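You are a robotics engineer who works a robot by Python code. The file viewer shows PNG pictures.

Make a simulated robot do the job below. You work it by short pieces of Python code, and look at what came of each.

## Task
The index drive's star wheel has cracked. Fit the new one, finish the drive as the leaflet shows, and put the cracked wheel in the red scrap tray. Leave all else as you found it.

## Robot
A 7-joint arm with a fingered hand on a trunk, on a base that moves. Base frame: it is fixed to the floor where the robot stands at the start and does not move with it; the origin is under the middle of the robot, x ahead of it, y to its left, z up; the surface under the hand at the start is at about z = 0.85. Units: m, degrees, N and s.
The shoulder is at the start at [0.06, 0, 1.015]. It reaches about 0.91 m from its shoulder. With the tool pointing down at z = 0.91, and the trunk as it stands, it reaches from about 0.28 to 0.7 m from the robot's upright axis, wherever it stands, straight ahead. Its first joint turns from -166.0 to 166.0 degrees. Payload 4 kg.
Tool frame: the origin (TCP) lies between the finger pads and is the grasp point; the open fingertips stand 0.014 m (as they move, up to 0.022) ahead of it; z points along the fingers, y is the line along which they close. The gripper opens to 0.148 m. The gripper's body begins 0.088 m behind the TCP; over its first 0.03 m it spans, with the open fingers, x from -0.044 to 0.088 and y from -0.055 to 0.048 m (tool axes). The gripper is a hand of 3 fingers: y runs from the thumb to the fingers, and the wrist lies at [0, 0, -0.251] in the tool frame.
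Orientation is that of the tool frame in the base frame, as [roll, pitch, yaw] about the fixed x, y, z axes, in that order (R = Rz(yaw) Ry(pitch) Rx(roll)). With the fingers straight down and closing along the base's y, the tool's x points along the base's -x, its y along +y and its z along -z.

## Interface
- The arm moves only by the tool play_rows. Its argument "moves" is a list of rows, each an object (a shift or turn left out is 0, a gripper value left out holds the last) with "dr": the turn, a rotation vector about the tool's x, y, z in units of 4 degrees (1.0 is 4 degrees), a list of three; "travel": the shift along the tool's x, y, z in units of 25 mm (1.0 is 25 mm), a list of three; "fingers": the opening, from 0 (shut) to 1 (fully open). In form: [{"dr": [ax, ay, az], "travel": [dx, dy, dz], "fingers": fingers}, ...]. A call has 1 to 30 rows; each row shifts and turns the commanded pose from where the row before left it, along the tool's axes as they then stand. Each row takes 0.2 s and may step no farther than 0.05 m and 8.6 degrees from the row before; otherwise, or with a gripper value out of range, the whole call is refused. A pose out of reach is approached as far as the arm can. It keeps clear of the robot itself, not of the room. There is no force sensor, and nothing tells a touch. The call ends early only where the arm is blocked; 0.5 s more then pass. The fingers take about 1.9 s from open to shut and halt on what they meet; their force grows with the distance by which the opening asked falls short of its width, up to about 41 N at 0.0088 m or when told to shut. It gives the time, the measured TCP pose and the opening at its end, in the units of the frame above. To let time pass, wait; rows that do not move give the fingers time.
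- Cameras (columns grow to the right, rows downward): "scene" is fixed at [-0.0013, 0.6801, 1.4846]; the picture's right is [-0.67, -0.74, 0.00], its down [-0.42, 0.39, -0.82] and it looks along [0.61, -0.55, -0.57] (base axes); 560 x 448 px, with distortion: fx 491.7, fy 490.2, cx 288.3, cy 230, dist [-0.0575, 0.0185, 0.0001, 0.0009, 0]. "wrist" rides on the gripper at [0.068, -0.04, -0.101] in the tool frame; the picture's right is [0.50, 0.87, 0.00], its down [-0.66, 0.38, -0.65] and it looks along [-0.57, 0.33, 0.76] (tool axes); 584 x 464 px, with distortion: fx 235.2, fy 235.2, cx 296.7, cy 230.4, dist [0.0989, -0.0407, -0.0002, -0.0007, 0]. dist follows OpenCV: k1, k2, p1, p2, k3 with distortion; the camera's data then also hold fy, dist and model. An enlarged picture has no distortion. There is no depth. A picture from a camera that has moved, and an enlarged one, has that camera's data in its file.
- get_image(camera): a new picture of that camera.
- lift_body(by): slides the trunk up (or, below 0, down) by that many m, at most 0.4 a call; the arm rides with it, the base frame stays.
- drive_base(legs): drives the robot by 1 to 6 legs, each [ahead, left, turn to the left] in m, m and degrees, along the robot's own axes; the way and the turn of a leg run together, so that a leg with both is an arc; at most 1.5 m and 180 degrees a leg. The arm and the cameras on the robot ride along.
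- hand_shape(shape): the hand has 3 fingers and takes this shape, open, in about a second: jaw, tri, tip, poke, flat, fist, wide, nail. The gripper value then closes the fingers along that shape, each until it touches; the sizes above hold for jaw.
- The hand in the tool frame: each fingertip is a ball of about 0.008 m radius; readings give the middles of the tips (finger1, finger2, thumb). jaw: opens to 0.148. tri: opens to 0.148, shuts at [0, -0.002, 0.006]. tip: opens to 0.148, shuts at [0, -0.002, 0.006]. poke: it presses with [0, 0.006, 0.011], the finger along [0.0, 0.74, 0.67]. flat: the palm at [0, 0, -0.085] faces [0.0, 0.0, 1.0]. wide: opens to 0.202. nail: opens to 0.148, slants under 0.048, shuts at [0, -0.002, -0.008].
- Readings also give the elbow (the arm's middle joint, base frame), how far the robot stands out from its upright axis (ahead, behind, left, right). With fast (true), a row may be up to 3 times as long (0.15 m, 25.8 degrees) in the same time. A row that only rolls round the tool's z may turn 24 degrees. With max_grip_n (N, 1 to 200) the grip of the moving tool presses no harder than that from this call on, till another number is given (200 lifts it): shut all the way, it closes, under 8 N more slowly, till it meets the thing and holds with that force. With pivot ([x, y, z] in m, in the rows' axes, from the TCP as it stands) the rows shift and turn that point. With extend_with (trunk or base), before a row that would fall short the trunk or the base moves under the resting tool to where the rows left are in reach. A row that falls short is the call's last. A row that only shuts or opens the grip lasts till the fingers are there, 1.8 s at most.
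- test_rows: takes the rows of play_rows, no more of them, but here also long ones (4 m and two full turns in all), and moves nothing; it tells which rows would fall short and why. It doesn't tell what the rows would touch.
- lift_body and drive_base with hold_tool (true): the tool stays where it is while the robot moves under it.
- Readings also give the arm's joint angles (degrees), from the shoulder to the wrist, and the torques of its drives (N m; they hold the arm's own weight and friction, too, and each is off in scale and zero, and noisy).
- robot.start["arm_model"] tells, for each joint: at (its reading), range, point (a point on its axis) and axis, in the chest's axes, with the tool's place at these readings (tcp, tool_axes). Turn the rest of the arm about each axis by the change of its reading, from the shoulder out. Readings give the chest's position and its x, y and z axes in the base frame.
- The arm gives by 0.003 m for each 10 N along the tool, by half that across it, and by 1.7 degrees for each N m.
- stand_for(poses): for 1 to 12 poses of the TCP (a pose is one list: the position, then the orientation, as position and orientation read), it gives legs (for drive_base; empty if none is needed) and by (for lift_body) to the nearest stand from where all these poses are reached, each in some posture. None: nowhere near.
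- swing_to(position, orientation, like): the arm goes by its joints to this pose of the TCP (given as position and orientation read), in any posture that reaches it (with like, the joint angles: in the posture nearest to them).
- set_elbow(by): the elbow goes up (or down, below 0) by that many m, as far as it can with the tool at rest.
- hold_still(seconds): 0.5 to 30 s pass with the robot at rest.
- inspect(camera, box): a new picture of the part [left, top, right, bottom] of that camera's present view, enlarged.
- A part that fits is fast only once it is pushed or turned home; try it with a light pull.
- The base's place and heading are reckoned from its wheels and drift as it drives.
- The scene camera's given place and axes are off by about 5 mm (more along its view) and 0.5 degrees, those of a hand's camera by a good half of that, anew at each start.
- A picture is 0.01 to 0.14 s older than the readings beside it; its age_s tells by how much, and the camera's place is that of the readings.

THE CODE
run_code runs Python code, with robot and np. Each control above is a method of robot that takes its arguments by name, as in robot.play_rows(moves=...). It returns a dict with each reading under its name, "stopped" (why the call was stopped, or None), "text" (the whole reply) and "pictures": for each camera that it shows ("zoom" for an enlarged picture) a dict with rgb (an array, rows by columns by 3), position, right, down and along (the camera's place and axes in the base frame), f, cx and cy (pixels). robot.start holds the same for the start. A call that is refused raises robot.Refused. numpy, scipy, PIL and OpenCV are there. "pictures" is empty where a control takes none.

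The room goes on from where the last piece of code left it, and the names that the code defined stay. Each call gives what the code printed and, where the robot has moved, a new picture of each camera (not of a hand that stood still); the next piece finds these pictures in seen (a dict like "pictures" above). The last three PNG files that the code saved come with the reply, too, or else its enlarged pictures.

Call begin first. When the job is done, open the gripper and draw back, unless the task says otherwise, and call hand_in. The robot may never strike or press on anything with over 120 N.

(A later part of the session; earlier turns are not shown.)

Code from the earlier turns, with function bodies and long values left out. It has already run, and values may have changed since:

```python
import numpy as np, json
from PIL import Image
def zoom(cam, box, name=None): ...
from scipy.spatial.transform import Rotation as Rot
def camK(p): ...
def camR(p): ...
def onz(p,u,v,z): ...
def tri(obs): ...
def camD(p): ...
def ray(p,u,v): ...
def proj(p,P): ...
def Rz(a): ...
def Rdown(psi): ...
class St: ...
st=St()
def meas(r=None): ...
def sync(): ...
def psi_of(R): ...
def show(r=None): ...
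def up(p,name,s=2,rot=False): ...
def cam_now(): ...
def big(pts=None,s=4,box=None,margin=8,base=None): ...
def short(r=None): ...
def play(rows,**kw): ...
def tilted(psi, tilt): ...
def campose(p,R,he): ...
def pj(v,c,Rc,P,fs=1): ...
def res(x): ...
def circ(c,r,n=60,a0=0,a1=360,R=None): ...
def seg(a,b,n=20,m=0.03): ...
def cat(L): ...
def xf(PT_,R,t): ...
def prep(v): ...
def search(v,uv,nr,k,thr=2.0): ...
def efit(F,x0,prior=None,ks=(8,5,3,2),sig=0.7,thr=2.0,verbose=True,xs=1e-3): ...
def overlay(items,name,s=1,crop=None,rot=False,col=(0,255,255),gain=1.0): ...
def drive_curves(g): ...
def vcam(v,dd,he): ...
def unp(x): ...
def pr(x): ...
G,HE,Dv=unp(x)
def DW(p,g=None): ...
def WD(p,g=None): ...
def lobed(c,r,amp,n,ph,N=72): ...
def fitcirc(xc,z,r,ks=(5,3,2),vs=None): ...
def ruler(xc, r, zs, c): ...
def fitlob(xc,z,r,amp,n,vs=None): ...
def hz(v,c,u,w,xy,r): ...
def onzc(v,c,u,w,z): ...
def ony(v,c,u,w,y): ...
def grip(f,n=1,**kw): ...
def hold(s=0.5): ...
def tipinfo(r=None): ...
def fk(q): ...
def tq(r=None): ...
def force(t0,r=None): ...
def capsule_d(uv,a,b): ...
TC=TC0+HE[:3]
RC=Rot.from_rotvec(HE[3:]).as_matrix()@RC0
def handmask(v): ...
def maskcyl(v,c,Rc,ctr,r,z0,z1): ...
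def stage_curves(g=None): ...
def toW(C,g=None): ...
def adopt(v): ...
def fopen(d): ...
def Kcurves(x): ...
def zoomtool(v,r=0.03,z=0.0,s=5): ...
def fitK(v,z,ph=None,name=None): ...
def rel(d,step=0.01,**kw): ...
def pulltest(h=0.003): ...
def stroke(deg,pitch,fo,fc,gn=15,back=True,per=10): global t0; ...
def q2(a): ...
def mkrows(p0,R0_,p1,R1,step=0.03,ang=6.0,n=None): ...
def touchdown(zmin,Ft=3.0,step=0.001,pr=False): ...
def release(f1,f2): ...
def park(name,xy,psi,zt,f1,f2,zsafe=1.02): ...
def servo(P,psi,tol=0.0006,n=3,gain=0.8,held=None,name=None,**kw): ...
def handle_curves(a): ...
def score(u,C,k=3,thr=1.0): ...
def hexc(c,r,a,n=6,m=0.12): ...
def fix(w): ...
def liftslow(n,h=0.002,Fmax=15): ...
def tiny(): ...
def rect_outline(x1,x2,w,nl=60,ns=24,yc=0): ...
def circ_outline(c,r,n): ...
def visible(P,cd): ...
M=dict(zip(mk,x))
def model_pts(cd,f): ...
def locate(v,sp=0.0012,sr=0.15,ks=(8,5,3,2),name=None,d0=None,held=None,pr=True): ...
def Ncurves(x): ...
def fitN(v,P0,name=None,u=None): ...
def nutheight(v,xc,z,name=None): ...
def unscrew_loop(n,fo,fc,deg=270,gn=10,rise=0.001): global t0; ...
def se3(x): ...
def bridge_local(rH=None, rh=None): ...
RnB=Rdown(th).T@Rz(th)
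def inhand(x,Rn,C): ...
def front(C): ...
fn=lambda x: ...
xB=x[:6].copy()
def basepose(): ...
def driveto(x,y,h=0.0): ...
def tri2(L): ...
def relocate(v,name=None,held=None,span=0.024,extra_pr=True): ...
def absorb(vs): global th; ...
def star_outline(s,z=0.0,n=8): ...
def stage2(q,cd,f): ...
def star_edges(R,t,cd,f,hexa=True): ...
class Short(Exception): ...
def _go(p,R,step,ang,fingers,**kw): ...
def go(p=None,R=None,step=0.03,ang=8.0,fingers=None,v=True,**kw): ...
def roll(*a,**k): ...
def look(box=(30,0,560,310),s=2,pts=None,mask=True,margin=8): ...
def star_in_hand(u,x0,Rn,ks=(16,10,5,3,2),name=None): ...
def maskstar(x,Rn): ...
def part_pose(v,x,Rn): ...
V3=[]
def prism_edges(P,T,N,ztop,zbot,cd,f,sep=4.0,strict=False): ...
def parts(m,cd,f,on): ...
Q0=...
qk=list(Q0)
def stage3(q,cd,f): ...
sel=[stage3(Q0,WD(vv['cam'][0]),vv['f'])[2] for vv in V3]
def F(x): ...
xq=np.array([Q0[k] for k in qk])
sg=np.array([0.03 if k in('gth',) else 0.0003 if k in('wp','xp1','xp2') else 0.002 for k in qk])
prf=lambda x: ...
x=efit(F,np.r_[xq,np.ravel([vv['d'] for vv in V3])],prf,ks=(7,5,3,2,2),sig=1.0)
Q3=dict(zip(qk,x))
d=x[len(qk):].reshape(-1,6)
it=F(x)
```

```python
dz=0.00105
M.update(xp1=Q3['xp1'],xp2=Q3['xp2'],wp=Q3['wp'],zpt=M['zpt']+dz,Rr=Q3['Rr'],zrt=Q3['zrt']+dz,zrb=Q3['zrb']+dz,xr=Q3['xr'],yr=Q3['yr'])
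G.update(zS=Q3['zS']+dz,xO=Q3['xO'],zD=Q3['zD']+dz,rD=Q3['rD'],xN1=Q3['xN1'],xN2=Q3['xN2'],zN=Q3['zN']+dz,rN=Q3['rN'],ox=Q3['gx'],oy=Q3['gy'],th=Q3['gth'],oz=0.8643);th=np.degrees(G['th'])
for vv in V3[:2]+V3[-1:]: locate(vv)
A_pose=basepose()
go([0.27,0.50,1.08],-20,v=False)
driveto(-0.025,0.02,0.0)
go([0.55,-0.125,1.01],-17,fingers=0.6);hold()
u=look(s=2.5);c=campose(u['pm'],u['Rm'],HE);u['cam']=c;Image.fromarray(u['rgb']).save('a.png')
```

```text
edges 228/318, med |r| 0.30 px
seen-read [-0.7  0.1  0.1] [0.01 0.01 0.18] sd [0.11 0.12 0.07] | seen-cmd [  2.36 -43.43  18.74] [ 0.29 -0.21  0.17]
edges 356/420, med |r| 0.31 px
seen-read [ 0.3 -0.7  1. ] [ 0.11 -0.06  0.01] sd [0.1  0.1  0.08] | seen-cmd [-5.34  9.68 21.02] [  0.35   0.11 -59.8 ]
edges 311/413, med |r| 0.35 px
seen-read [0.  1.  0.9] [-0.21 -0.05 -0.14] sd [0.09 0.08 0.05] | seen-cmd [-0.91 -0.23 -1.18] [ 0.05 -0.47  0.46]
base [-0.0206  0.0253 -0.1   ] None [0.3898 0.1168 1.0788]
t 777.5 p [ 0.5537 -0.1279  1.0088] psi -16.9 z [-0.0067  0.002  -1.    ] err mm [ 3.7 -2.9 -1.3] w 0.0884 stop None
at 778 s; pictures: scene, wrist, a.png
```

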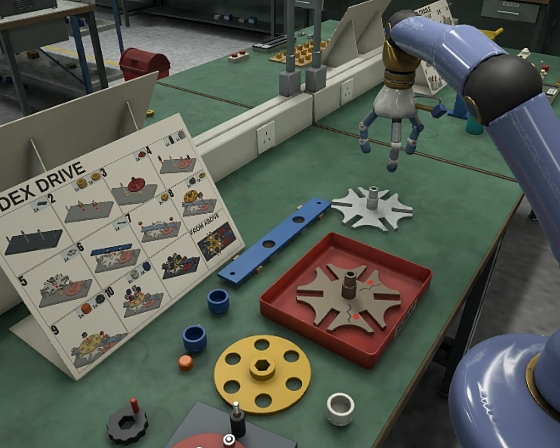

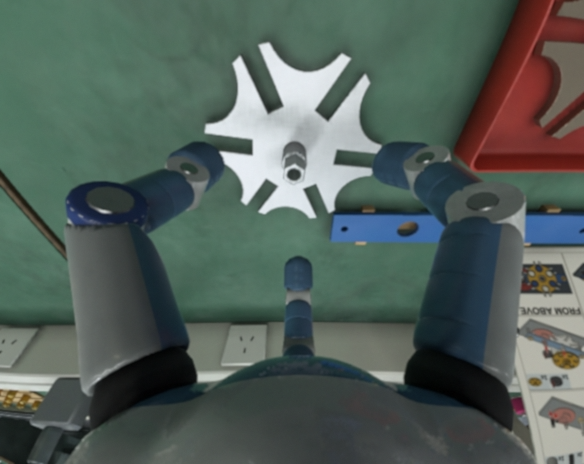

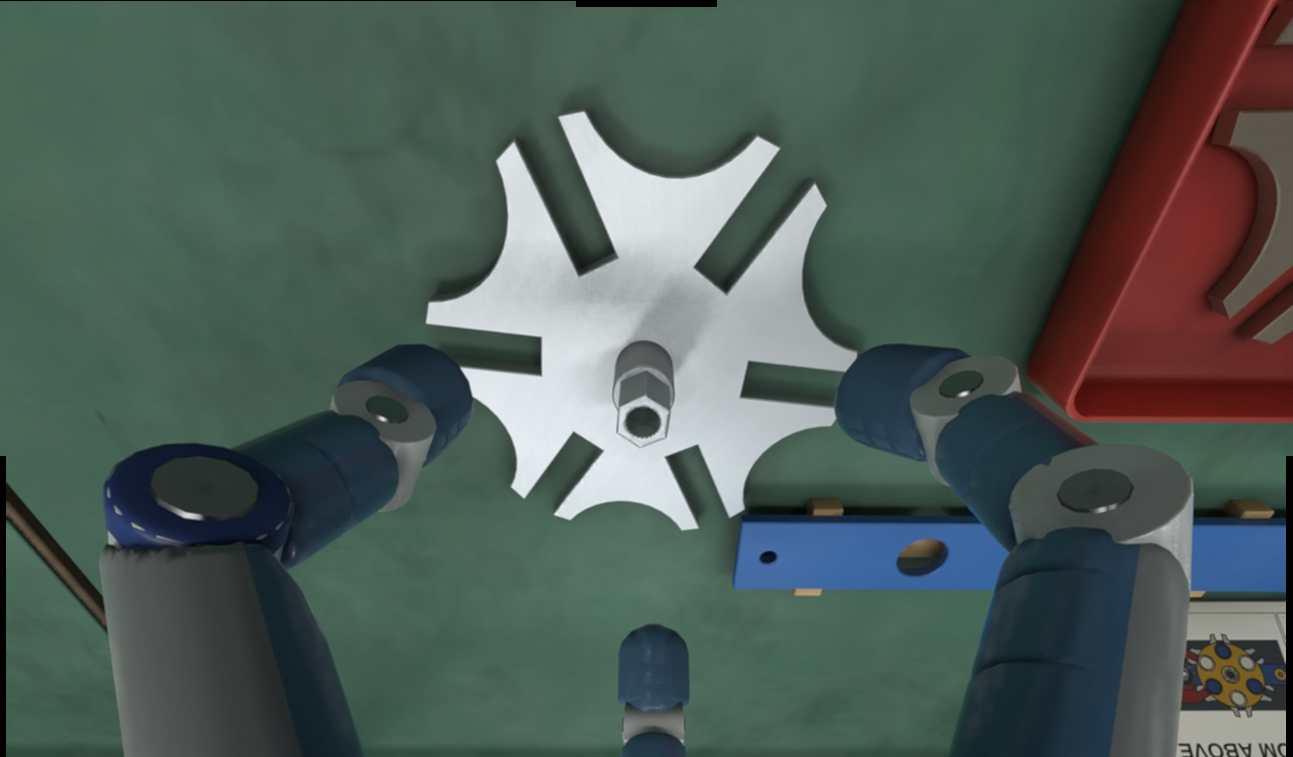

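```python
def lookw(**k):
    u=look(**k);u['cam']=campose(u['pm'],u['Rm'],HE);u['p']=u['pm'];u['R']=u['Rm'];return u
def fit_star_world(u,x0,ks=(14,8,4,2),name=None):
    C=star_edges(Rz(np.degrees(x0[3])),np.array(x0[:3]),u['cam'][0],u['f'])
    fn=lambda x:xf(C,Rz(np.degrees(x[3])),np.array(x[:3]))
    x=efit(lambda x:[(u,*u['cam'],*fn(x))],x0,ks=ks);print('wheel',x[:3],np.degrees(x[3]))
    if name: overlay([(u,*u['cam'],fn(x)[0])],name,0.8)
    return x
s1=onzc(u,c,541,356,0.8605);s2=onzc(u,c,745,380,0.8605);ctr=(s1+s2)/2;a0=np.arctan2(*(s2-s1)[1::-1]);print(ctr,np.degrees(a0),np.linalg.norm(s2-s1)/2)
xw=fit_star_world(u,np.r_[ctr,a0],name='a.png')
bc=onzc(u,c,741,519,0.870);print('bridge corner',bc,'dist',np.linalg.norm(bc[:2]-xw[:2]),'tip',onzc(u,c,744,510,0.8605),onzc(u,c,730,518,0.8605))
B_bridge=[onzc(u,c,768,557,0.870),onzc(u,c,922,557,0.870)];print(B_bridge)
```

```text
[ 0.5806 -0.1256  0.8605] 95.95496321416452 0.04555473218140616
edges 265/339, med |r| 0.21 px
wheel [ 0.5814 -0.1257  0.8585] 96.26145994752714
bridge corner [ 0.6441 -0.0602  0.87  ] dist 0.09065480384692132 tip [ 0.6446 -0.0572  0.8605] [ 0.6513 -0.0628  0.8605]
[array([ 0.6655, -0.0375,  0.87  ]), array([0.6467, 0.0444, 0.87  ])]
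at 778 s; pictures: a.png
```

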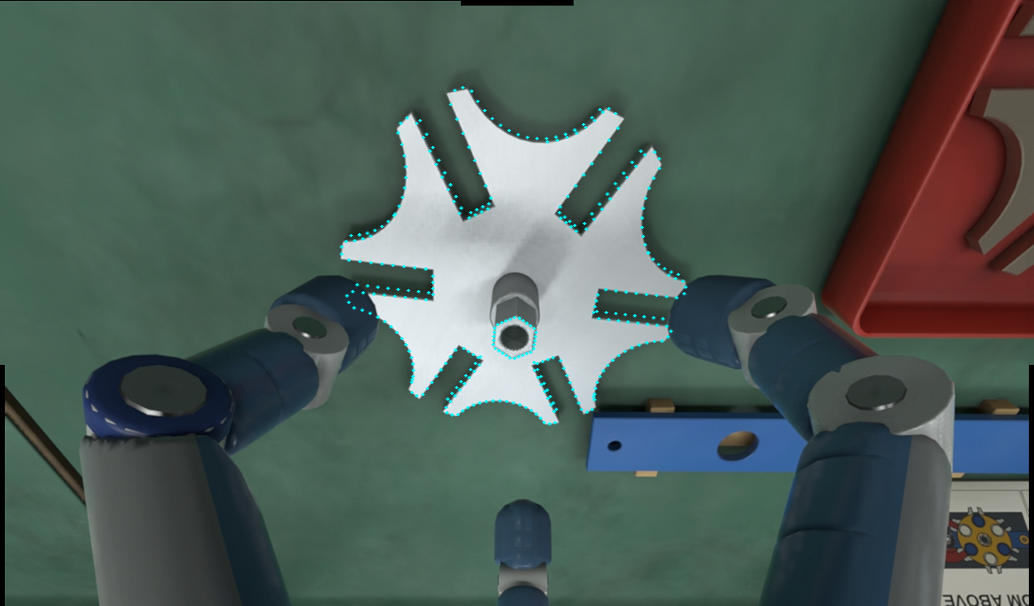

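```python
def approach_obj(fitf,P_of,psi,hover,n=2,tol=0.0007):
    """look at a loose thing, and put the TCP at P_of(fit)+hover"""
    for i in range(n+1):
        hold();u=lookw();x=fitf(u);P=P_of(x)+[0,0,hover];e=P-u['pm'];print('err',np.round(e*1e3,1))
        st.p=u['pm'].copy();st.R=Rot.from_rotvec(0.5*Rot.from_matrix(u['Rm']@st.R.T).as_rotvec()).as_matrix()@st.R
        if i==n or (np.linalg.norm(e)<tol and i>0): break
        go(st.p+(e if np.linalg.norm(e)>0.003 else 0.8*e),psi,step=0.01,v=False)
    return x,u
psw=np.degrees(xw[3])-90
go([xw[0],xw[1],0.96],psw,fingers=0.26,v=False)
def ff(u):
    global xw
    xw=fit_star_world(u,xw);return xw
approach_obj(ff,lambda x:np.array(x[:3])+[0,0,0.0455],psw,0.03,n=1)
go(st.p-[0,0,0.028],step=0.008,v=False)
x,u=approach_obj(ff,lambda x:np.array(x[:3])+[0,0,0.0455],psw,0.0,n=2)
t0=tq();grip(0.19);hold();grip(0,max_grip_n=12);hold();print(tipinfo(),force(t0))
go(st.p+[-0.018,-0.019,0.001],step=0.003,v=False);print(force(t0),tipinfo())
liftslow(5,0.004,Fmax=8);go(st.p+[0,0,0.06],step=0.01,v=False);hold()
u=look(s=2.5);RnS=Rdown(psw).T@Rz(np.degrees(xw[3]))
xS=star_in_hand(u,np.r_[0,0,0.047,0,0,0],RnS,name='a.png');print(tipinfo())
```

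```text
edges 196/312, med |r| 0.29 px
wheel [ 0.5803 -0.124   0.8588] 96.34675426230397
err [ -1.    2.3 -24.7]
edges 191/313, med |r| 0.35 px
wheel [ 0.5808 -0.1249  0.8584] 96.26369269691843
err [-0.6 -1.1 -0.9]
edges 179/316, med |r| 0.35 px
wheel [ 0.5813 -0.1239  0.8597] 96.27957724116064
err [ 0.5 -1.9 -3.2]
edges 187/318, med |r| 0.38 px
wheel [ 0.5803 -0.125   0.8589] 96.30923648147062
err [-0.1 -0.3  0.3]
w 0.0157 r [15.6 14.8 15.3] z [5.6 6.  6. ] [-0.256   0.0567 -1.4405]
[1.0194 1.5157 0.5657] w 0.0153 r [15.6 14.7 15.3] z [5.6 6.3 6. ]
0.9092 [ 0.5649 -0.1435  0.9051] [-1.8 -1.1 -4.7] w 0.0151 r [15.6 14.7 15.3] z [5.6 6.3 6. ]
0.9132 [ 0.5647 -0.1432  0.9124] [-1.5 -0.7 -4. ] w 0.0150 r [15.6 15.  15.3] z [5.6 6.  6. ]
0.9172 [ 0.565  -0.1435  0.9163] [-2.  -0.8 -4.3] w 0.0150 r [15.6 15.  15.3] z [5.6 6.  6. ]
0.9212 [ 0.5648 -0.144   0.9204] [-1.2 -1.6 -5. ] w 0.0150 r [15.6 15.  15.3] z [5.6 6.  6. ]
0.9252 [ 0.5648 -0.1427  0.9236] [-1.5 -1.3 -4.4] w 0.0150 r [15.6 15.  15.3] z [5.6 6.  6. ]
edges 159/318, med |r| 0.35 px
in hand [-0.4676 -0.0714 45.3099] [-1.0148  0.0663  0.3254]
w 0.0153 r [15.6 15.  15.3] z [5.6 6.  6. ]
at 795 s; pictures: scene, wrist, a.png
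```

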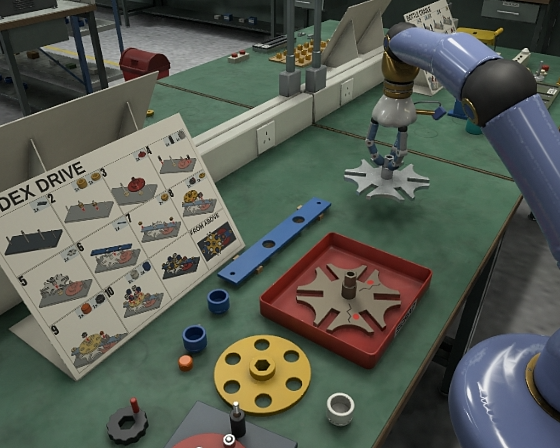

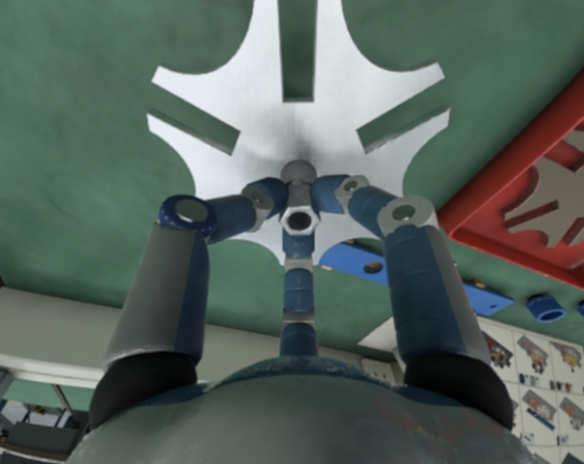

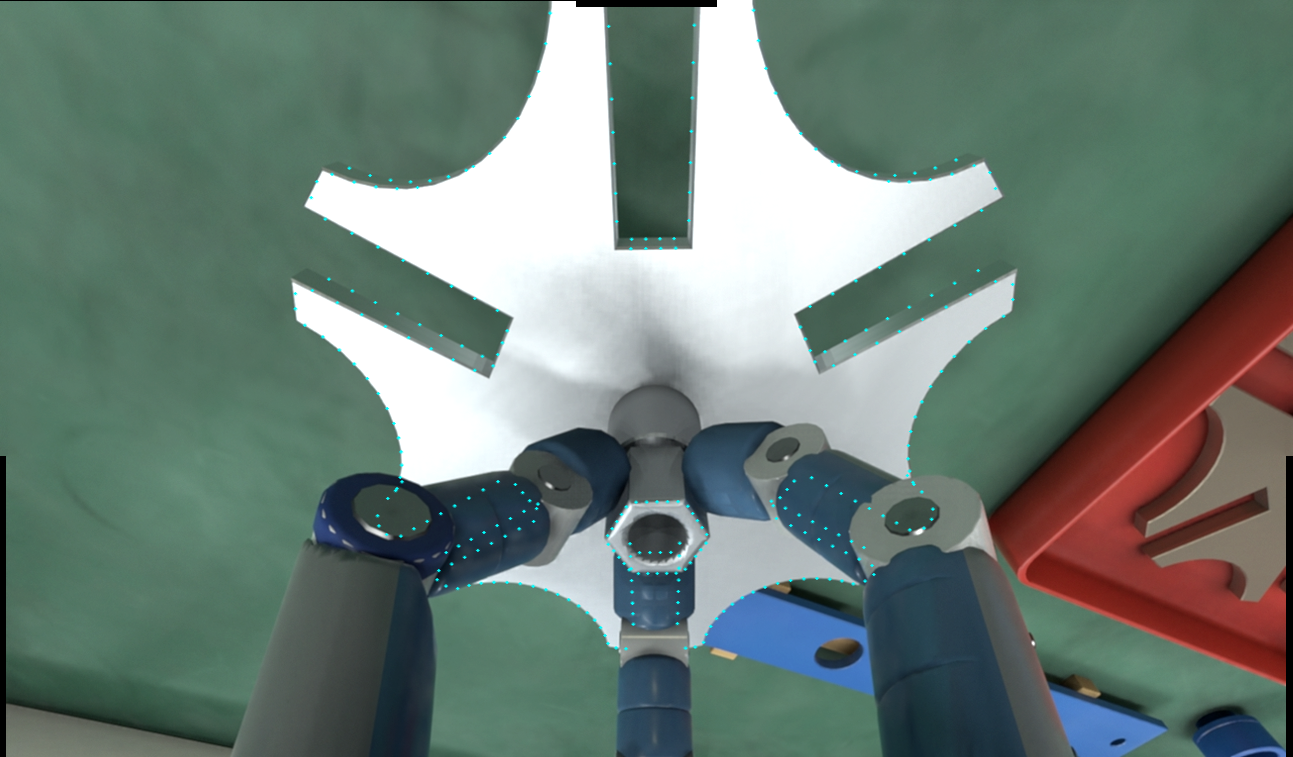

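```python
go([0.42,0.05,1.08],-7,step=0.015,v=False)
driveto(*A_pose)
go(DW([0,0,0.185]),-7,step=0.015);hold()
u=look(s=2.5);xS=star_in_hand(u,xS,RnS)
v=relocate(u,name='a.png',held=maskstar(xS,RnS),span=0.018)
R_,t_=part_pose(v,xS,RnS);print(WD(t_),R_[:,2],(np.degrees(np.arctan2(R_[1,0],R_[0,0]))-th)%60)
```

```text
base [-0.1383  0.4172 -0.2   ] None [0.3026 0.4372 1.0766]
t 806.2 p [0.2512 0.647  1.0495] psi -7.2 z [-0.0035  0.0004 -1.    ] err mm [-0.4 -0.1  0.3] w 0.0152 stop None
edges 161/318, med |r| 0.44 px
in hand [-0.0702 -0.4005 45.5103] [-0.8884  0.9487  0.3221]
[531.505   0.003   0.      0.   ] [453.2979   0.0015   0.       0.5   ]
edges 172/398, med |r| 0.34 px
seen-read [-0.   0.9 -0.8] [-0.21  0.13  0.  ] sd [0.34 0.3  0.15] | seen-cmd [-1.16  0.22 -0.7 ] [-0.17  0.33 -0.2 ]
drive at [0.2546 0.6463 0.8643] -67.23202831334004
edges 171/398, med |r| 0.33 px
seen-read [-0.1 -0.1 -0.8] [-0.17  0.1   0.  ] sd [0.29 0.27 0.14] | seen-cmd [-1.24 -0.79 -0.64] [-0.13  0.29 -0.2 ]
[-0.0013 -0.0043  0.1387] [-0.0082  0.0209  0.9997] 30.404083269107332
at 807 s; pictures: scene, wrist, a.png
```

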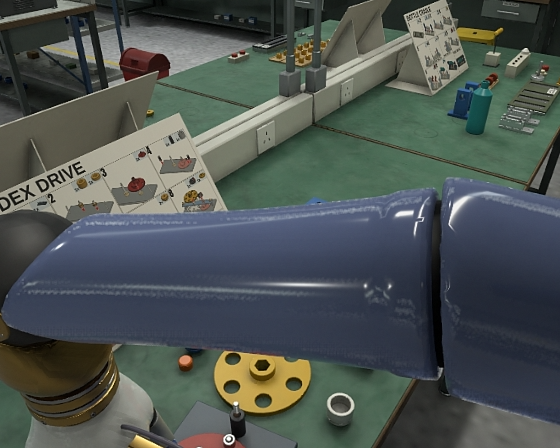

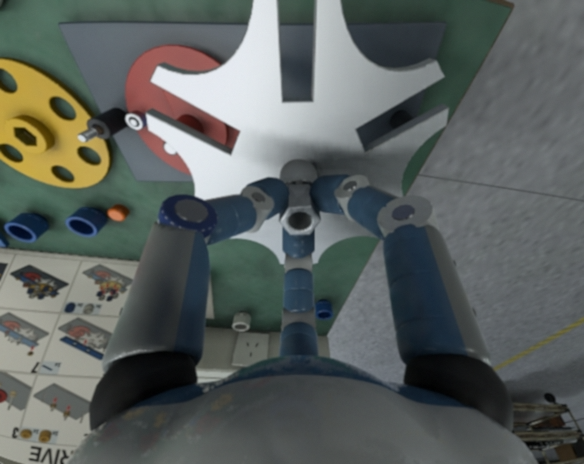

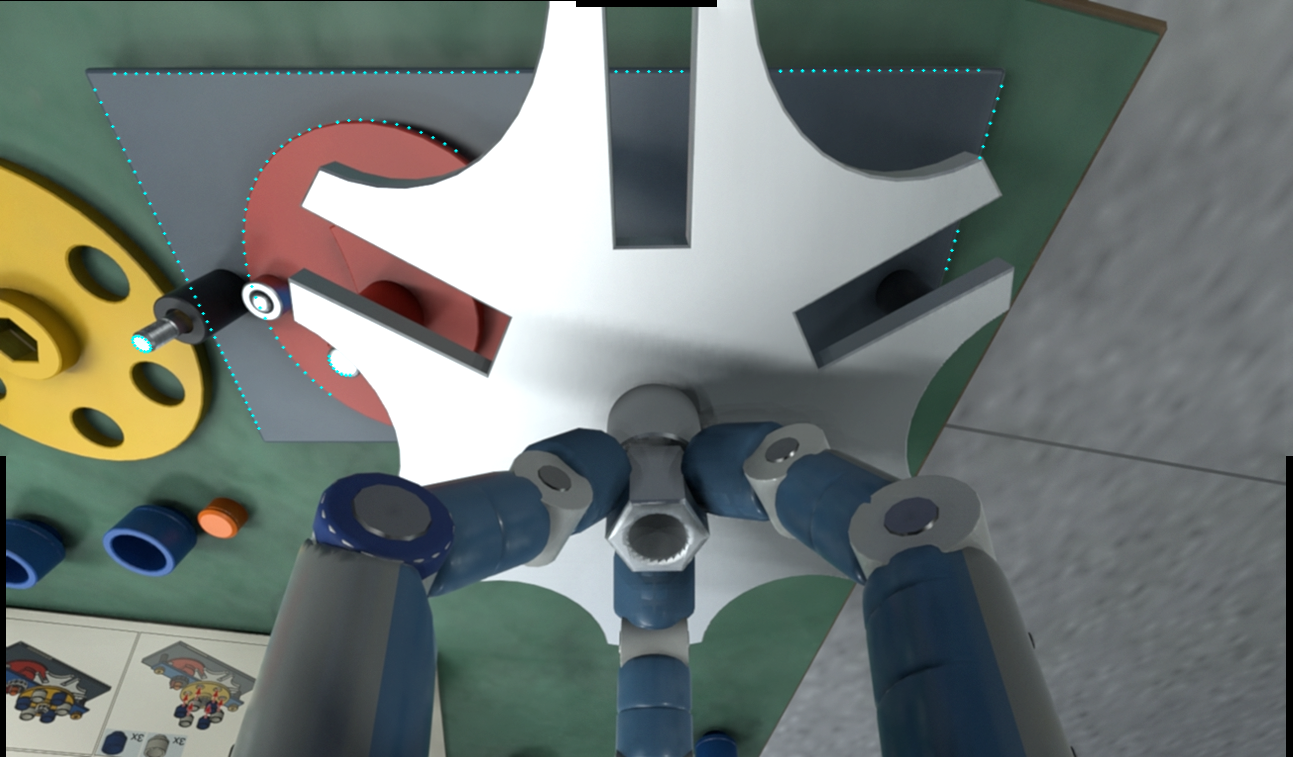

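```python
def align(measure,tD,yawD,sym,n=4,tol=0.0005,atol=0.4,gain=0.8,Rd_=None):
    """measure() -> v,R,t of the held part; bring it to drive point tD, yaw yawD (mod sym), level"""
    for i in range(n):
        hold();v,R_,t_=measure();yaw=np.degrees(np.arctan2(R_[1,0],R_[0,0]))
        dy=0.0 if sym is None else (th+yawD-yaw+sym/2)%sym-sym/2
        Rd=Rz(yaw+dy);rv=Rot.from_matrix(Rd@R_.T).as_rotvec();e=DW(tD)-t_
        print('part err mm (drive axes)',np.round(e@Rz(th)*1e3,2),'deg',np.round(np.degrees(rv@Rz(th)),2))
        adopt(v)
        if (np.linalg.norm(e[:2])<tol and abs(e[2])<0.0015 and np.degrees(np.abs(rv).max())<atol) or i==n-1: break
        if np.degrees(np.abs(rv).max())<atol: rv=rv*0
        elif np.degrees(np.abs(rv).max())<1: rv=rv*0.7
        g=1.0 if np.linalg.norm(e[:2])>0.003 else gain
        dR=Rot.from_rotvec(rv).as_matrix()
        go(t_+e*[g,g,1]+dR@(v['p']-t_),dR@v['R'],step=0.008,ang=3,v=False)
    return v,R_,t_
def m_star(name=None):
    global xS
    u=look(s=2.5);xS=star_in_hand(u,xS,RnS,ks=(8,5,3,2));v=locate(u,held=maskstar(xS,RnS),pr=False,name=name)
    return (v,*part_pose(v,xS,RnS))
align(m_star,[0,0,0.118],30,60,n=2)
v,R_,t_=align(lambda:m_star('a.png'),[0,0,0.1085],30,60,n=5)
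```

```text
edges 163/318, med |r| 0.44 px
in hand [-0.0529 -0.3398 45.5424] [-0.855   0.866   0.3044]
part err mm (drive axes) [  1.24   4.27 -20.72] deg [ 0.01  1.19 -0.39]
edges 162/318, med |r| 0.43 px
in hand [-0.1389 -0.5818 45.545 ] [-0.9779  1.2636  0.298 ]
part err mm (drive axes) [-1.13 -1.26 -0.02] deg [-0.12  0.86 -0.42]
edges 168/325, med |r| 0.44 px
in hand [ 0.1536 -0.2505 45.4114] [-0.3142  0.6985 -1.2415]
part err mm (drive axes) [-0.19 -1.41 -9.72] deg [ 0.38 -0.31  1.17]
edges 167/326, med |r| 0.46 px
in hand [ 0.4181 -0.1841 45.3659] [ 0.0669  0.62   -1.207 ]
part err mm (drive axes) [-0.03  0.35 -0.11] deg [-0.29 -0.54 -0.24]
edges 160/325, med |r| 0.37 px
in hand [ 0.4357 -0.1995 45.4471] [-0.007   0.5797 -0.2278]
part err mm (drive axes) [-0.26  0.24 -0.11] deg [-0.01  0.2  -1.  ]
edges 158/318, med |r| 0.42 px
in hand [ 0.3571 -0.1992 45.4356] [-0.0639  0.5575 -0.2136]
part err mm (drive axes) [ 0.08 -0.39  0.02] deg [ 0.44 -0.05  0.12]
edges 160/318, med |r| 0.47 px
in hand [ 0.5939 -0.1757 45.4329] [ 0.2361  0.5111 -0.1794]
part err mm (drive axes) [0.18 0.68 0.07] deg [0.   0.05 0.1 ]
at 814 s; pictures: scene, wrist, a.png
```

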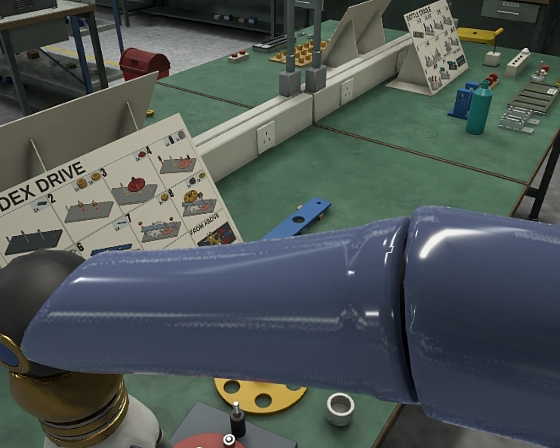

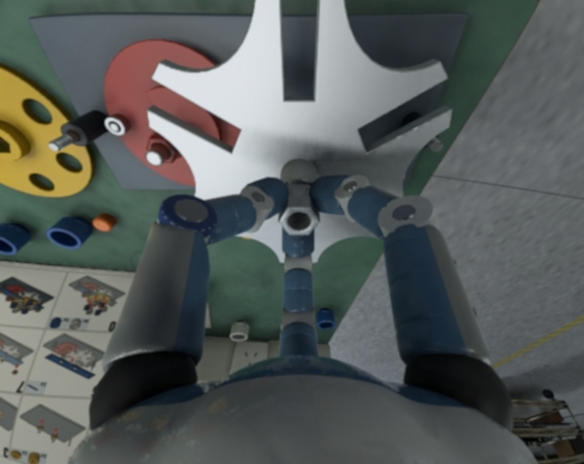

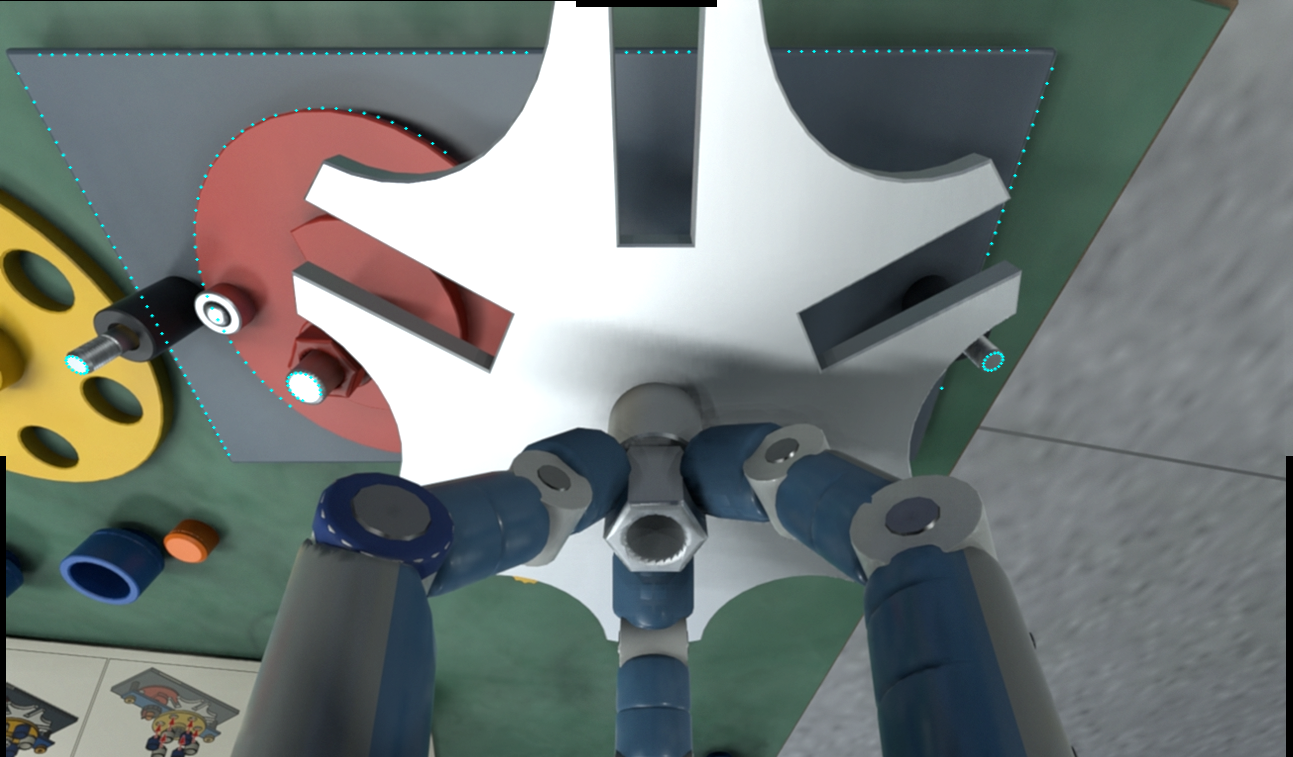

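```python
def descend(dz,step=0.002,Ft=3.0,t=None):
    z1=st.p[2]-dz
    if t is None: rel([0,0,-0.001]);t=tq()
    descend.t=t
    while st.p[2]>z1+1e-4:
        rel([0,0,-min(step,st.p[2]-z1)]);Fz=force(t);print('   %.4f'%st.p[2],meas()[0],np.round(Fz,1),st.r['grip_width'])
        if Fz[2]>Ft: return False
    return True
ok=descend(0.015,0.003)
v,R_,t_=align(m_star,[0,0,0.093],30,60,n=3,tol=0.0004)
ok=descend(0.016,0.002)
hold();v,R_,t_=m_star('a.png');print(ok,WD(t_),R_[:,2]@Rz(th))
```

```text
1.0142 [0.2538 0.6473 1.0145] [ 0.6  0.1 -0.1] 0.0156
   1.0112 [0.2535 0.6478 1.0104] [0.3 0.3 0.8] 0.0156
   1.0082 [0.2546 0.6467 1.0084] [ 1.2  0.4 -0.5] 0.0156
   1.0052 [0.2558 0.6464 1.0054] [ 0.6  0.2 -0.3] 0.0156
   1.0032 [0.2549 0.6454 1.0029] [ 1.5  0.5 -1.1] 0.0156
edges 164/318, med |r| 0.49 px
in hand [ 0.2891 -0.279  45.5659] [-0.4505  0.8541  0.0043]
part err mm (drive axes) [-0.95  0.26 -0.45] deg [-0.42  0.62 -0.07]
edges 163/318, med |r| 0.53 px
in hand [ 0.2681 -0.2386 45.6043] [-0.4943  0.8567  0.0227]
part err mm (drive axes) [-0.23  0.25 -0.54] deg [-0.22  0.22 -0.13]
   1.0004 [0.2574 0.6474 0.9984] [ 0.8  0.6 -0.6] 0.0156
   0.9984 [0.2558 0.6475 0.998 ] [ 0.7  0.5 -0.2] 0.0156
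   0.9964 [0.255  0.6475 0.9946] [ 0.9  0.8 -0.7] 0.0156
   0.9944 [0.2553 0.6468 0.9953] [ 0.3  0.4 -0. ] 0.0156
   0.9924 [0.2553 0.6474 0.9905] [ 0.2  0.5 -0.7] 0.0156
   0.9904 [0.255  0.6475 0.9905] [ 1.1 -0.1 -0.3] 0.0156
   0.9884 [0.2546 0.6482 0.989 ] [ 0.3  0.3 -0.5] 0.0156
   0.9874 [0.2547 0.6486 0.9882] [0.5 0.4 0.4] 0.0156
edges 164/318, med |r| 0.44 px
in hand [ 0.3674 -0.8819 45.5982] [-0.3897  1.5313 -0.0057]
True [-0.0006 -0.0001  0.077 ] [-0.0134  0.0027  0.9999]
at 824 s; pictures: scene, wrist, a.png
```

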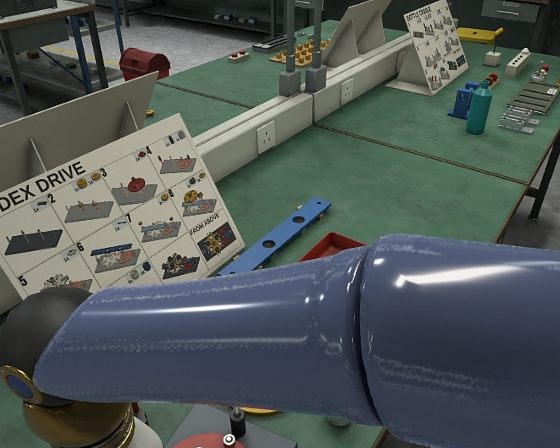

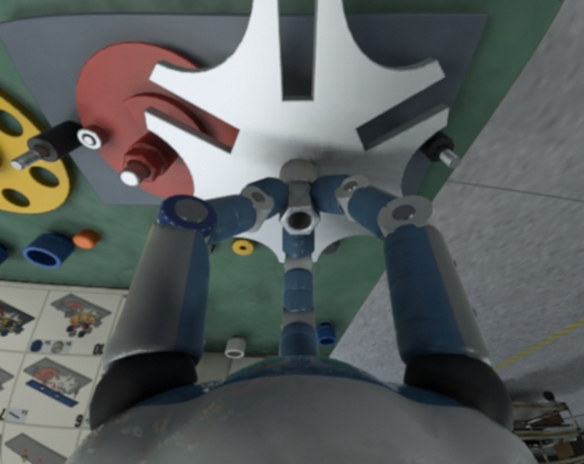

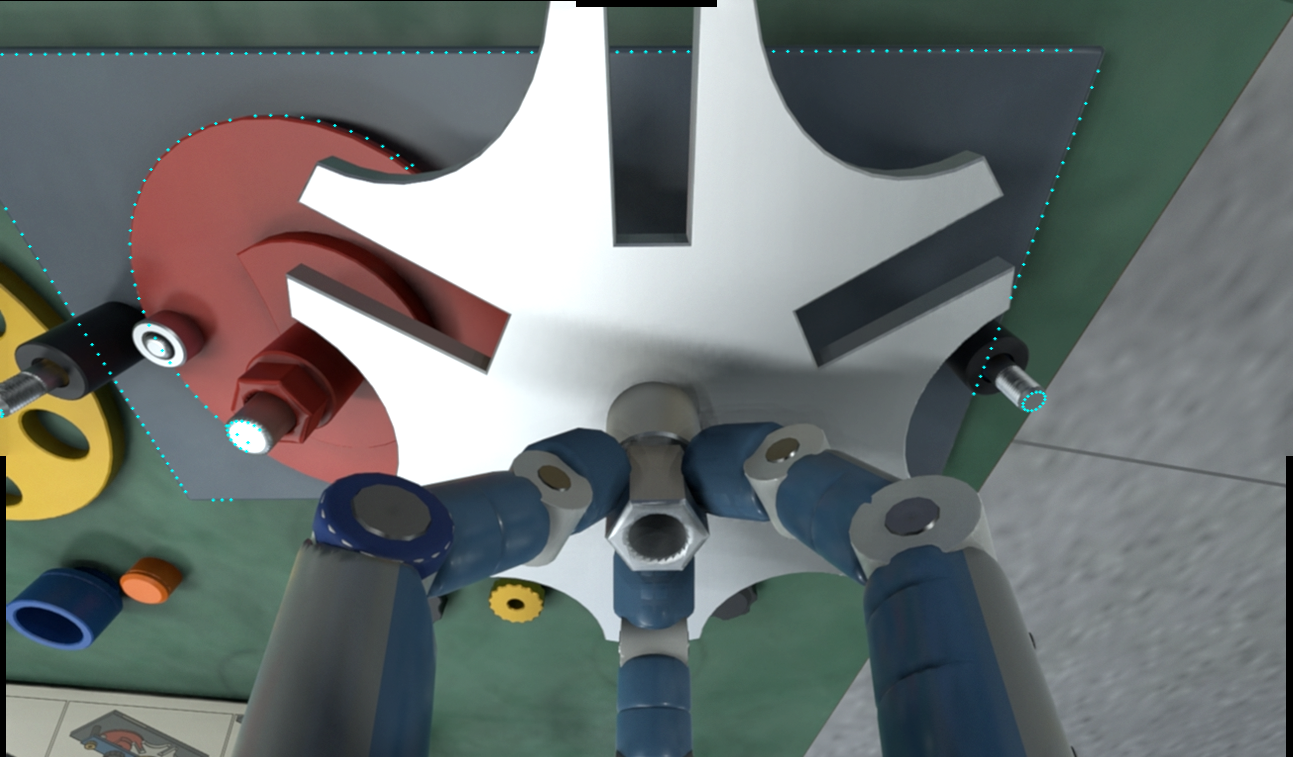

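```python
adopt(v)
ok=descend(0.036,0.004,Ft=4)
hold();v,R_,t_=m_star();yaw=(np.degrees(np.arctan2(R_[1,0],R_[0,0]))-th)%60;print(ok,WD(t_),R_[:,2]@Rz(th),yaw);adopt(v)
if ok:
    if abs(yaw-30)>0.4: roll(30-yaw)
    ok=descend(WD(t_)[2]-0.0255,0.0015,Ft=4.5)
    hold();v,R_,t_=m_star('a.png');yaw=(np.degrees(np.arctan2(R_[1,0],R_[0,0]))-th)%60;print(ok,WD(t_),R_[:,2]@Rz(th),yaw)
```

```text
0.9819 [0.2556 0.6489 0.9827] [ 0.3  0.2 -0.5] 0.0152
   0.9779 [0.2551 0.648  0.9785] [-0.3  0.7 -0.8] 0.0152
   0.9739 [0.2553 0.6475 0.9738] [-0.3  0.6  0.1] 0.0152
   0.9699 [0.2555 0.646  0.9698] [ 1.1  1.4 -0.8] 0.0152
   0.9659 [0.2553 0.648  0.9663] [ 1.7  1.  -1.4] 0.0152
   0.9619 [0.2549 0.6486 0.9609] [ 1.2  1.3 -1.6] 0.0152
   0.9579 [0.2561 0.6476 0.9567] [ 2.1  1.8 -1.3] 0.0152
   0.9539 [0.2556 0.6473 0.9541] [ 2.9  0.8 -1.1] 0.0152
   0.9509 [0.2557 0.649  0.9508] [ 1.5  0.7 -1.3] 0.0151
edges 173/326, med |r| 0.36 px
in hand [ 0.1313 -1.1463 45.993 ] [-0.6391  0.856  -0.1609]
True [-0.0005  0.0009  0.0407] [-0.0025 -0.0133  0.9999] 30.001386450349685
   0.9485 [0.2539 0.6482 0.9486] [ 0.3  1.1 -0.1] 0.0151
   0.9470 [0.2554 0.6479 0.9472] [-0.3  0.8  0.8] 0.0151
   0.9455 [0.2549 0.6486 0.9445] [ 0.4  1.1 -1. ] 0.0155
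   0.9440 [0.2554 0.6478 0.9443] [-0.1  0.7 -0.6] 0.0156
   0.9425 [0.2558 0.648  0.9412] [ 0.   0.7 -0.9] 0.0156
   0.9410 [0.2561 0.6486 0.9389] [ 0.2  0.4 -1.2] 0.0156
   0.9395 [0.256  0.6488 0.9394] [ 0.6 -0.8  0.1] 0.016
   0.9380 [0.256  0.6488 0.939 ] [-0.2 -0.2  4.2] 0.0161
   0.9365 [0.2554 0.647  0.9389] [-0.1  0.4  7.2] 0.0161
edges 155/318, med |r| 0.39 px
in hand [ 0.3809 -1.2383 45.3124] [-0.3081  1.1862 -0.6012]
False [-0.0008 -0.      0.029 ] [-0.0079 -0.0007  1.    ] 29.387574744442418
at 835 s; pictures: scene, wrist, a.png
```

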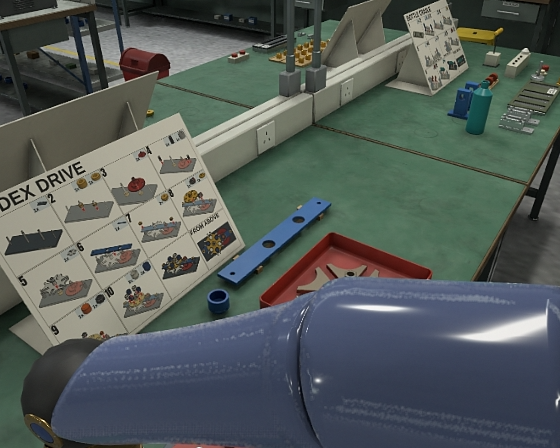

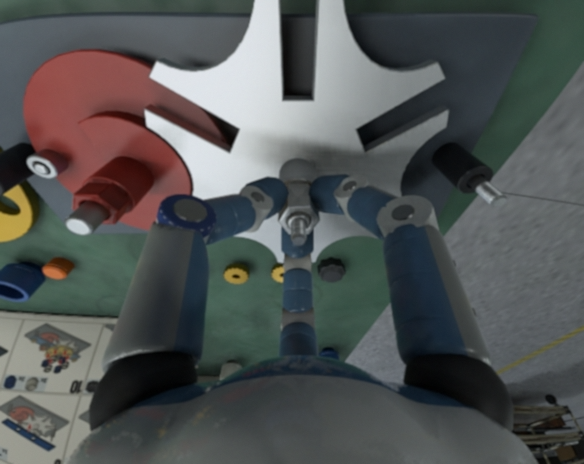

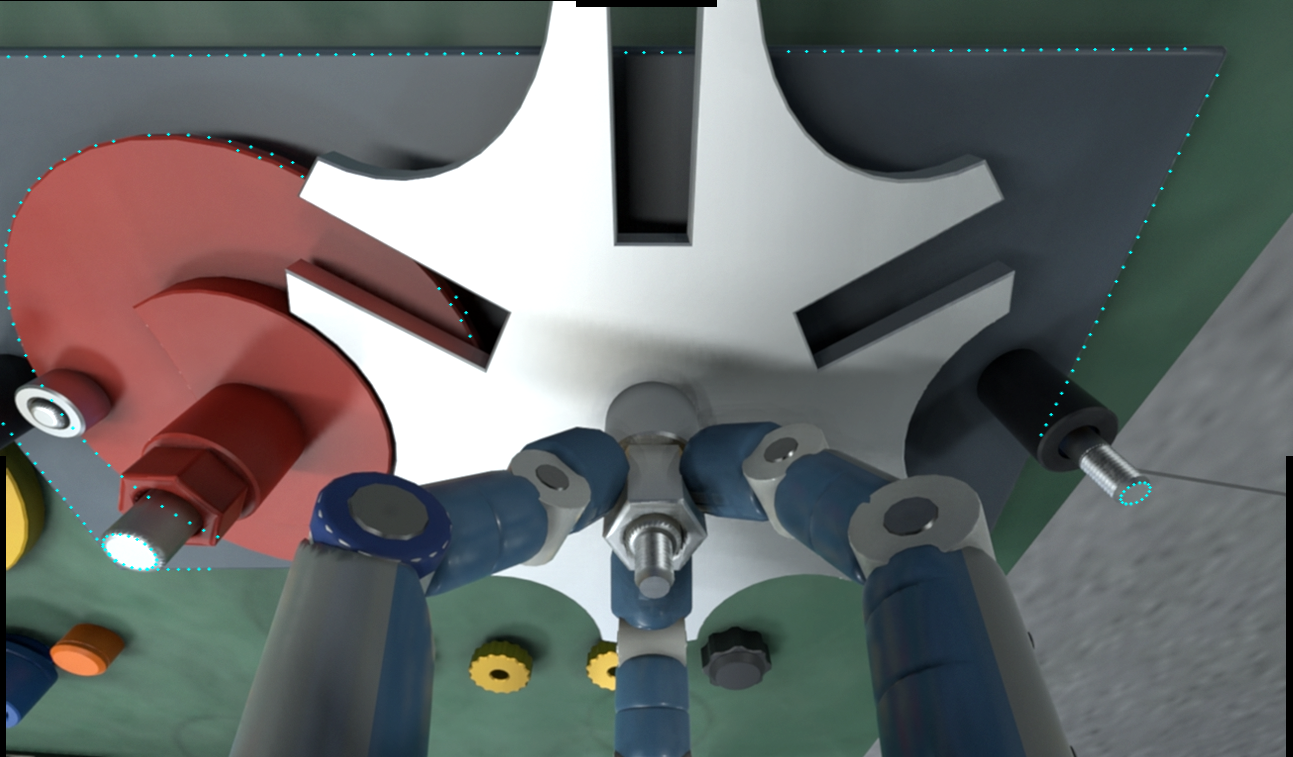

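```python
adopt(v);release(0.17,0.27);rel([0,0,0.03],step=0.007);st.on['star']=True
go(DW([0.03,0,0.16]),-7,fingers=0.9,v=False);hold()
v=locate(look(s=2.5));x=fit_star_world(v,np.r_[DW([0,0,0.0286]),G['th']+np.pi/6],ks=(6,4,2),name='a.png');print(WD(x[:3]),np.degrees(x[3])-th)
A_pose=basepose()
go([0.27,0.50,1.08],-77,v=False)
driveto(-0.02,0.04,0.0)
go([0.63,0.115,0.97],-77.4,fingers=0.66);hold()
u=lookw(box=(100,0,500,330),s=2.5);Image.fromarray(u['rgb']).save('b.png')
```

```text
edges 218/302, med |r| 0.34 px
seen-read [-1.7 -0.5 -0.5] [-0.22 -0.14  0.09] sd [0.14 0.15 0.08] | seen-cmd [ 0.36  2.53 -0.74] [-0.19  0.16 -0.1 ]
edges 292/318, med |r| 0.33 px
wheel [0.2543 0.6466 0.8939] -37.696542835048106
[-0.0004 -0.0001  0.0296] 29.535485478291932
base [-0.0157  0.0396 -0.1   ] None [0.3926 0.1262 1.0776]
t 848.4 p [0.6304 0.1158 0.969 ] psi -77.3 z [-0.0038  0.0009 -1.    ] err mm [ 0.4  0.7 -1.1] w 0.0981 stop None
at 849 s; pictures: scene, wrist, a.png, b.png
```

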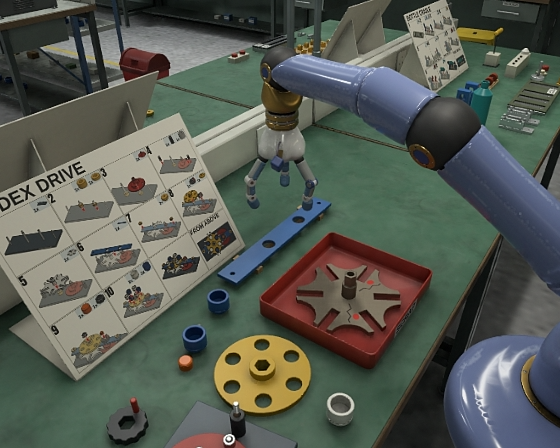

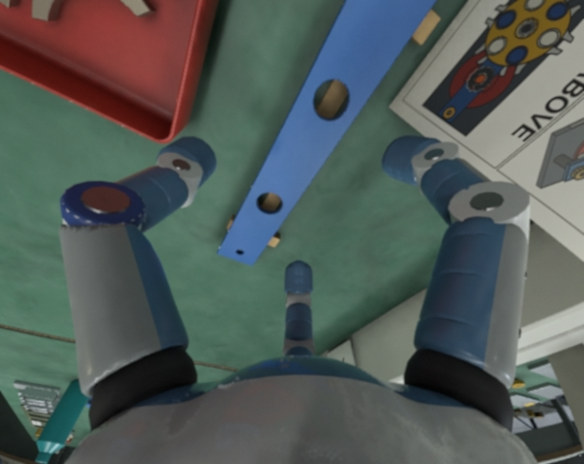

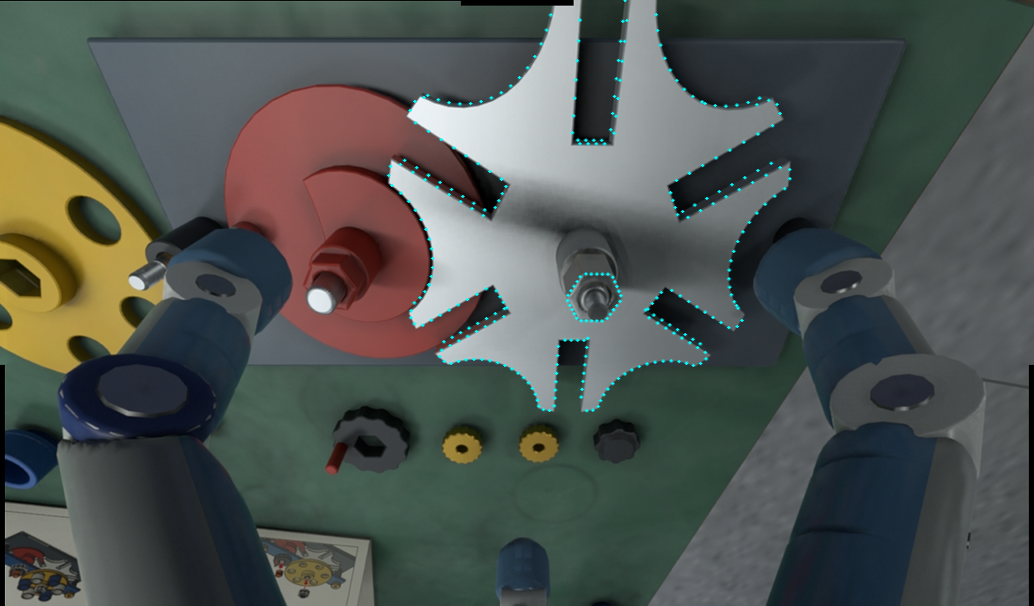

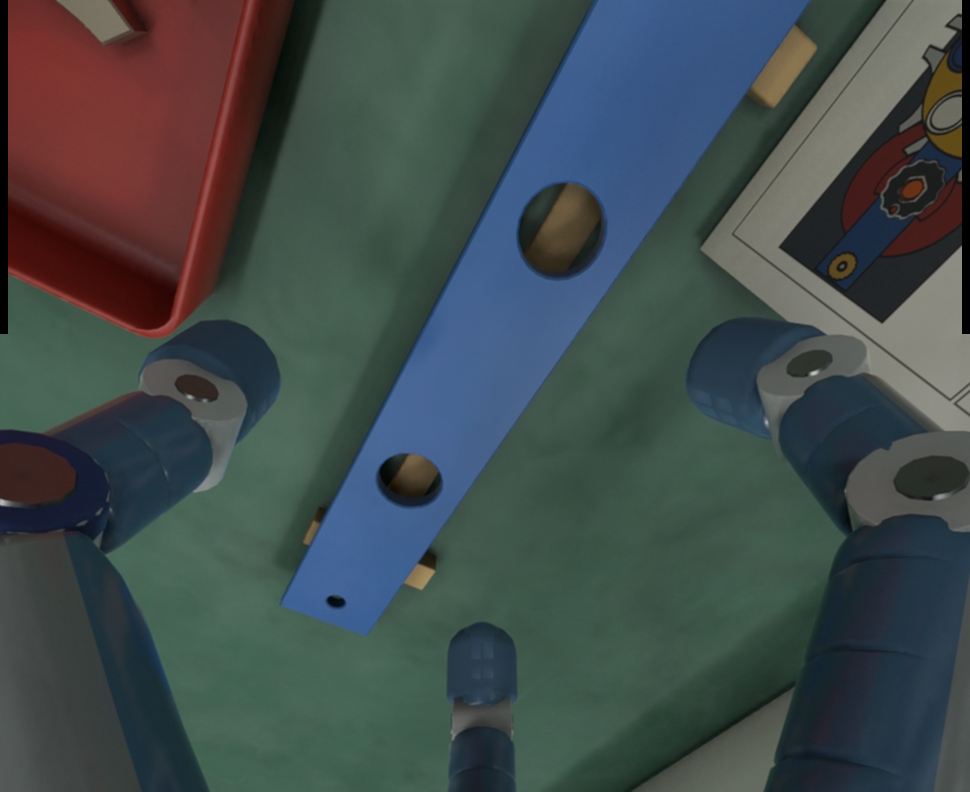

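```python
def fit_bridge_world(u,x0,ks=(12,7,4,2),name=None):
    C=bridge_local();Cw=xf(C,Rz(np.degrees(x0[3])),np.array(x0[:3]));k=((Cw[0]-u['cam'][0])@u['cam'][1])[:,2]>0.04;C=(C[0][k],C[1][k])
    fn=lambda x:xf(C,Rz(np.degrees(x[3])),np.array(x[:3]))
    x=efit(lambda x:[(u,*u['cam'],*fn(x))],x0,ks=ks);print('bridge',x[:3],np.degrees(x[3]))
    if name: overlay([(u,*u['cam'],fn(x)[0])],name,0.8)
    return x
h0=onzc(u,u['cam'],562,231,0.870);h1=onzc(u,u['cam'],409,480,0.870);print(h0,h1,np.linalg.norm(h1-h0))
xb=fit_bridge_world(u,np.r_[h0,np.arctan2(*(h1-h0)[1::-1])])
Pof=lambda x:np.array(x[:3])+Rz(np.degrees(x[3]))@np.array([0.0395,0.0105,0.0025])
psb=np.degrees(xb[3])
def fb(u):
    global xb
    xb=fit_bridge_world(u,xb,name='a.png');return xb
go(Pof(xb)+[0,0,0.03],psb,step=0.015,v=False)
approach_obj(fb,Pof,psb,0.03,n=1)
go(st.p-[0,0,0.027],step=0.008,v=False)
x,u=approach_obj(fb,Pof,psb,0.0,n=2)
t0=tq();grip(0.56);hold();grip(0.50);hold();grip(0,max_grip_n=14);hold();print(force(t0),st.r['fingertips'])
liftslow(5,0.003,Fmax=8);go(st.p+[0,0,0.06],step=0.01,v=False);hold();print(st.r['fingertips'])
def bridge_in_hand(u,x0,ks=(16,10,5,3,2),name=None):
    C=bridge_local();k=front(inhand(x0,RnB,C));C=(C[0][k],C[1][k])
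    x=efit(lambda x:[(u,TC,RC,*inhand(x,RnB,C))],x0,ks=ks);print('in hand',x[:3]*1e3,np.degrees(x[3:6]))
    if name: overlay([(u,TC,RC,inhand(x,RnB,C)[0])],name,0.8,gain=1.3)
    return x
u=look(box=(120,0,520,360),s=3);xB=bridge_in_hand(u,xB,name='b.png')
```

```text
[0.6261 0.1574 0.87  ] [0.6489 0.0508 0.87  ] 0.10904809299322318
edges 249/322, med |r| 0.35 px
bridge [0.6266 0.1567 0.8676] -77.76477313884047
edges 241/322, med |r| 0.36 px
bridge [0.6254 0.157  0.8677] -77.79405156478009
err [-0.6 -1.3  0.6]
edges 247/322, med |r| 0.39 px
bridge [0.6249 0.1565 0.8682] -77.67849738551999
err [-0.5  0.4 -0.5]
edges 199/303, med |r| 0.37 px
bridge [0.6251 0.1575 0.8679] -77.6595571957164
err [-3.   1.1 -2.9]
edges 198/307, med |r| 0.37 px
bridge [0.6256 0.1576 0.8691] -77.67985829510515
err [ 0.7  0.2 -0.1]
edges 199/301, med |r| 0.36 px
bridge [0.626  0.1579 0.868 ] -77.66019898402287
err [-0.1 -0.7 -0.8]
[ 0.7123 -0.2727  0.2773] [[0.0312, 0.0188, 0.005], [-0.0288, 0.0178, 0.0059], [0.0002, -0.041, 0.0061]]
0.8743 [0.6445 0.1213 0.8725] [-0.2  0.2 -3.5] w 0.0553 r [28. 26. 41.] z [3.1 3.4 6.1]
0.8773 [0.6437 0.1218 0.8748] [-1.2  0.2 -3.1] w 0.0549 r [25.1 24.3 41. ] z [2.5 4.1 6.1]
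0.8803 [0.6432 0.1215 0.8796] [-1.3  0.6 -2.6] w 0.0550 r [24.3 23.8 41.6] z [2.9 2.8 6. ]
0.8833 [0.6434 0.1205 0.8818] [-0.3  0.2 -3.4] w 0.0553 r [24.3 23.9 41.6] z [2.9 2.9 6. ]
0.8863 [0.6441 0.1209 0.8839] [-0.9  0.  -3.2] w 0.0552 r [24.5 23.9 43.2] z [2.8 2.9 6.8]
[[0.0198, 0.014, 0.0035], [-0.0177, 0.0151, 0.0041], [-0.0005, -0.0432, 0.0068]]
edges 96/318, med |r| 0.62 px
in hand [ 43.1134 -12.4832   0.2948] [ 4.6884 -0.4724 -0.7664]
at 865 s; pictures: scene, wrist, a.png, b.png
```

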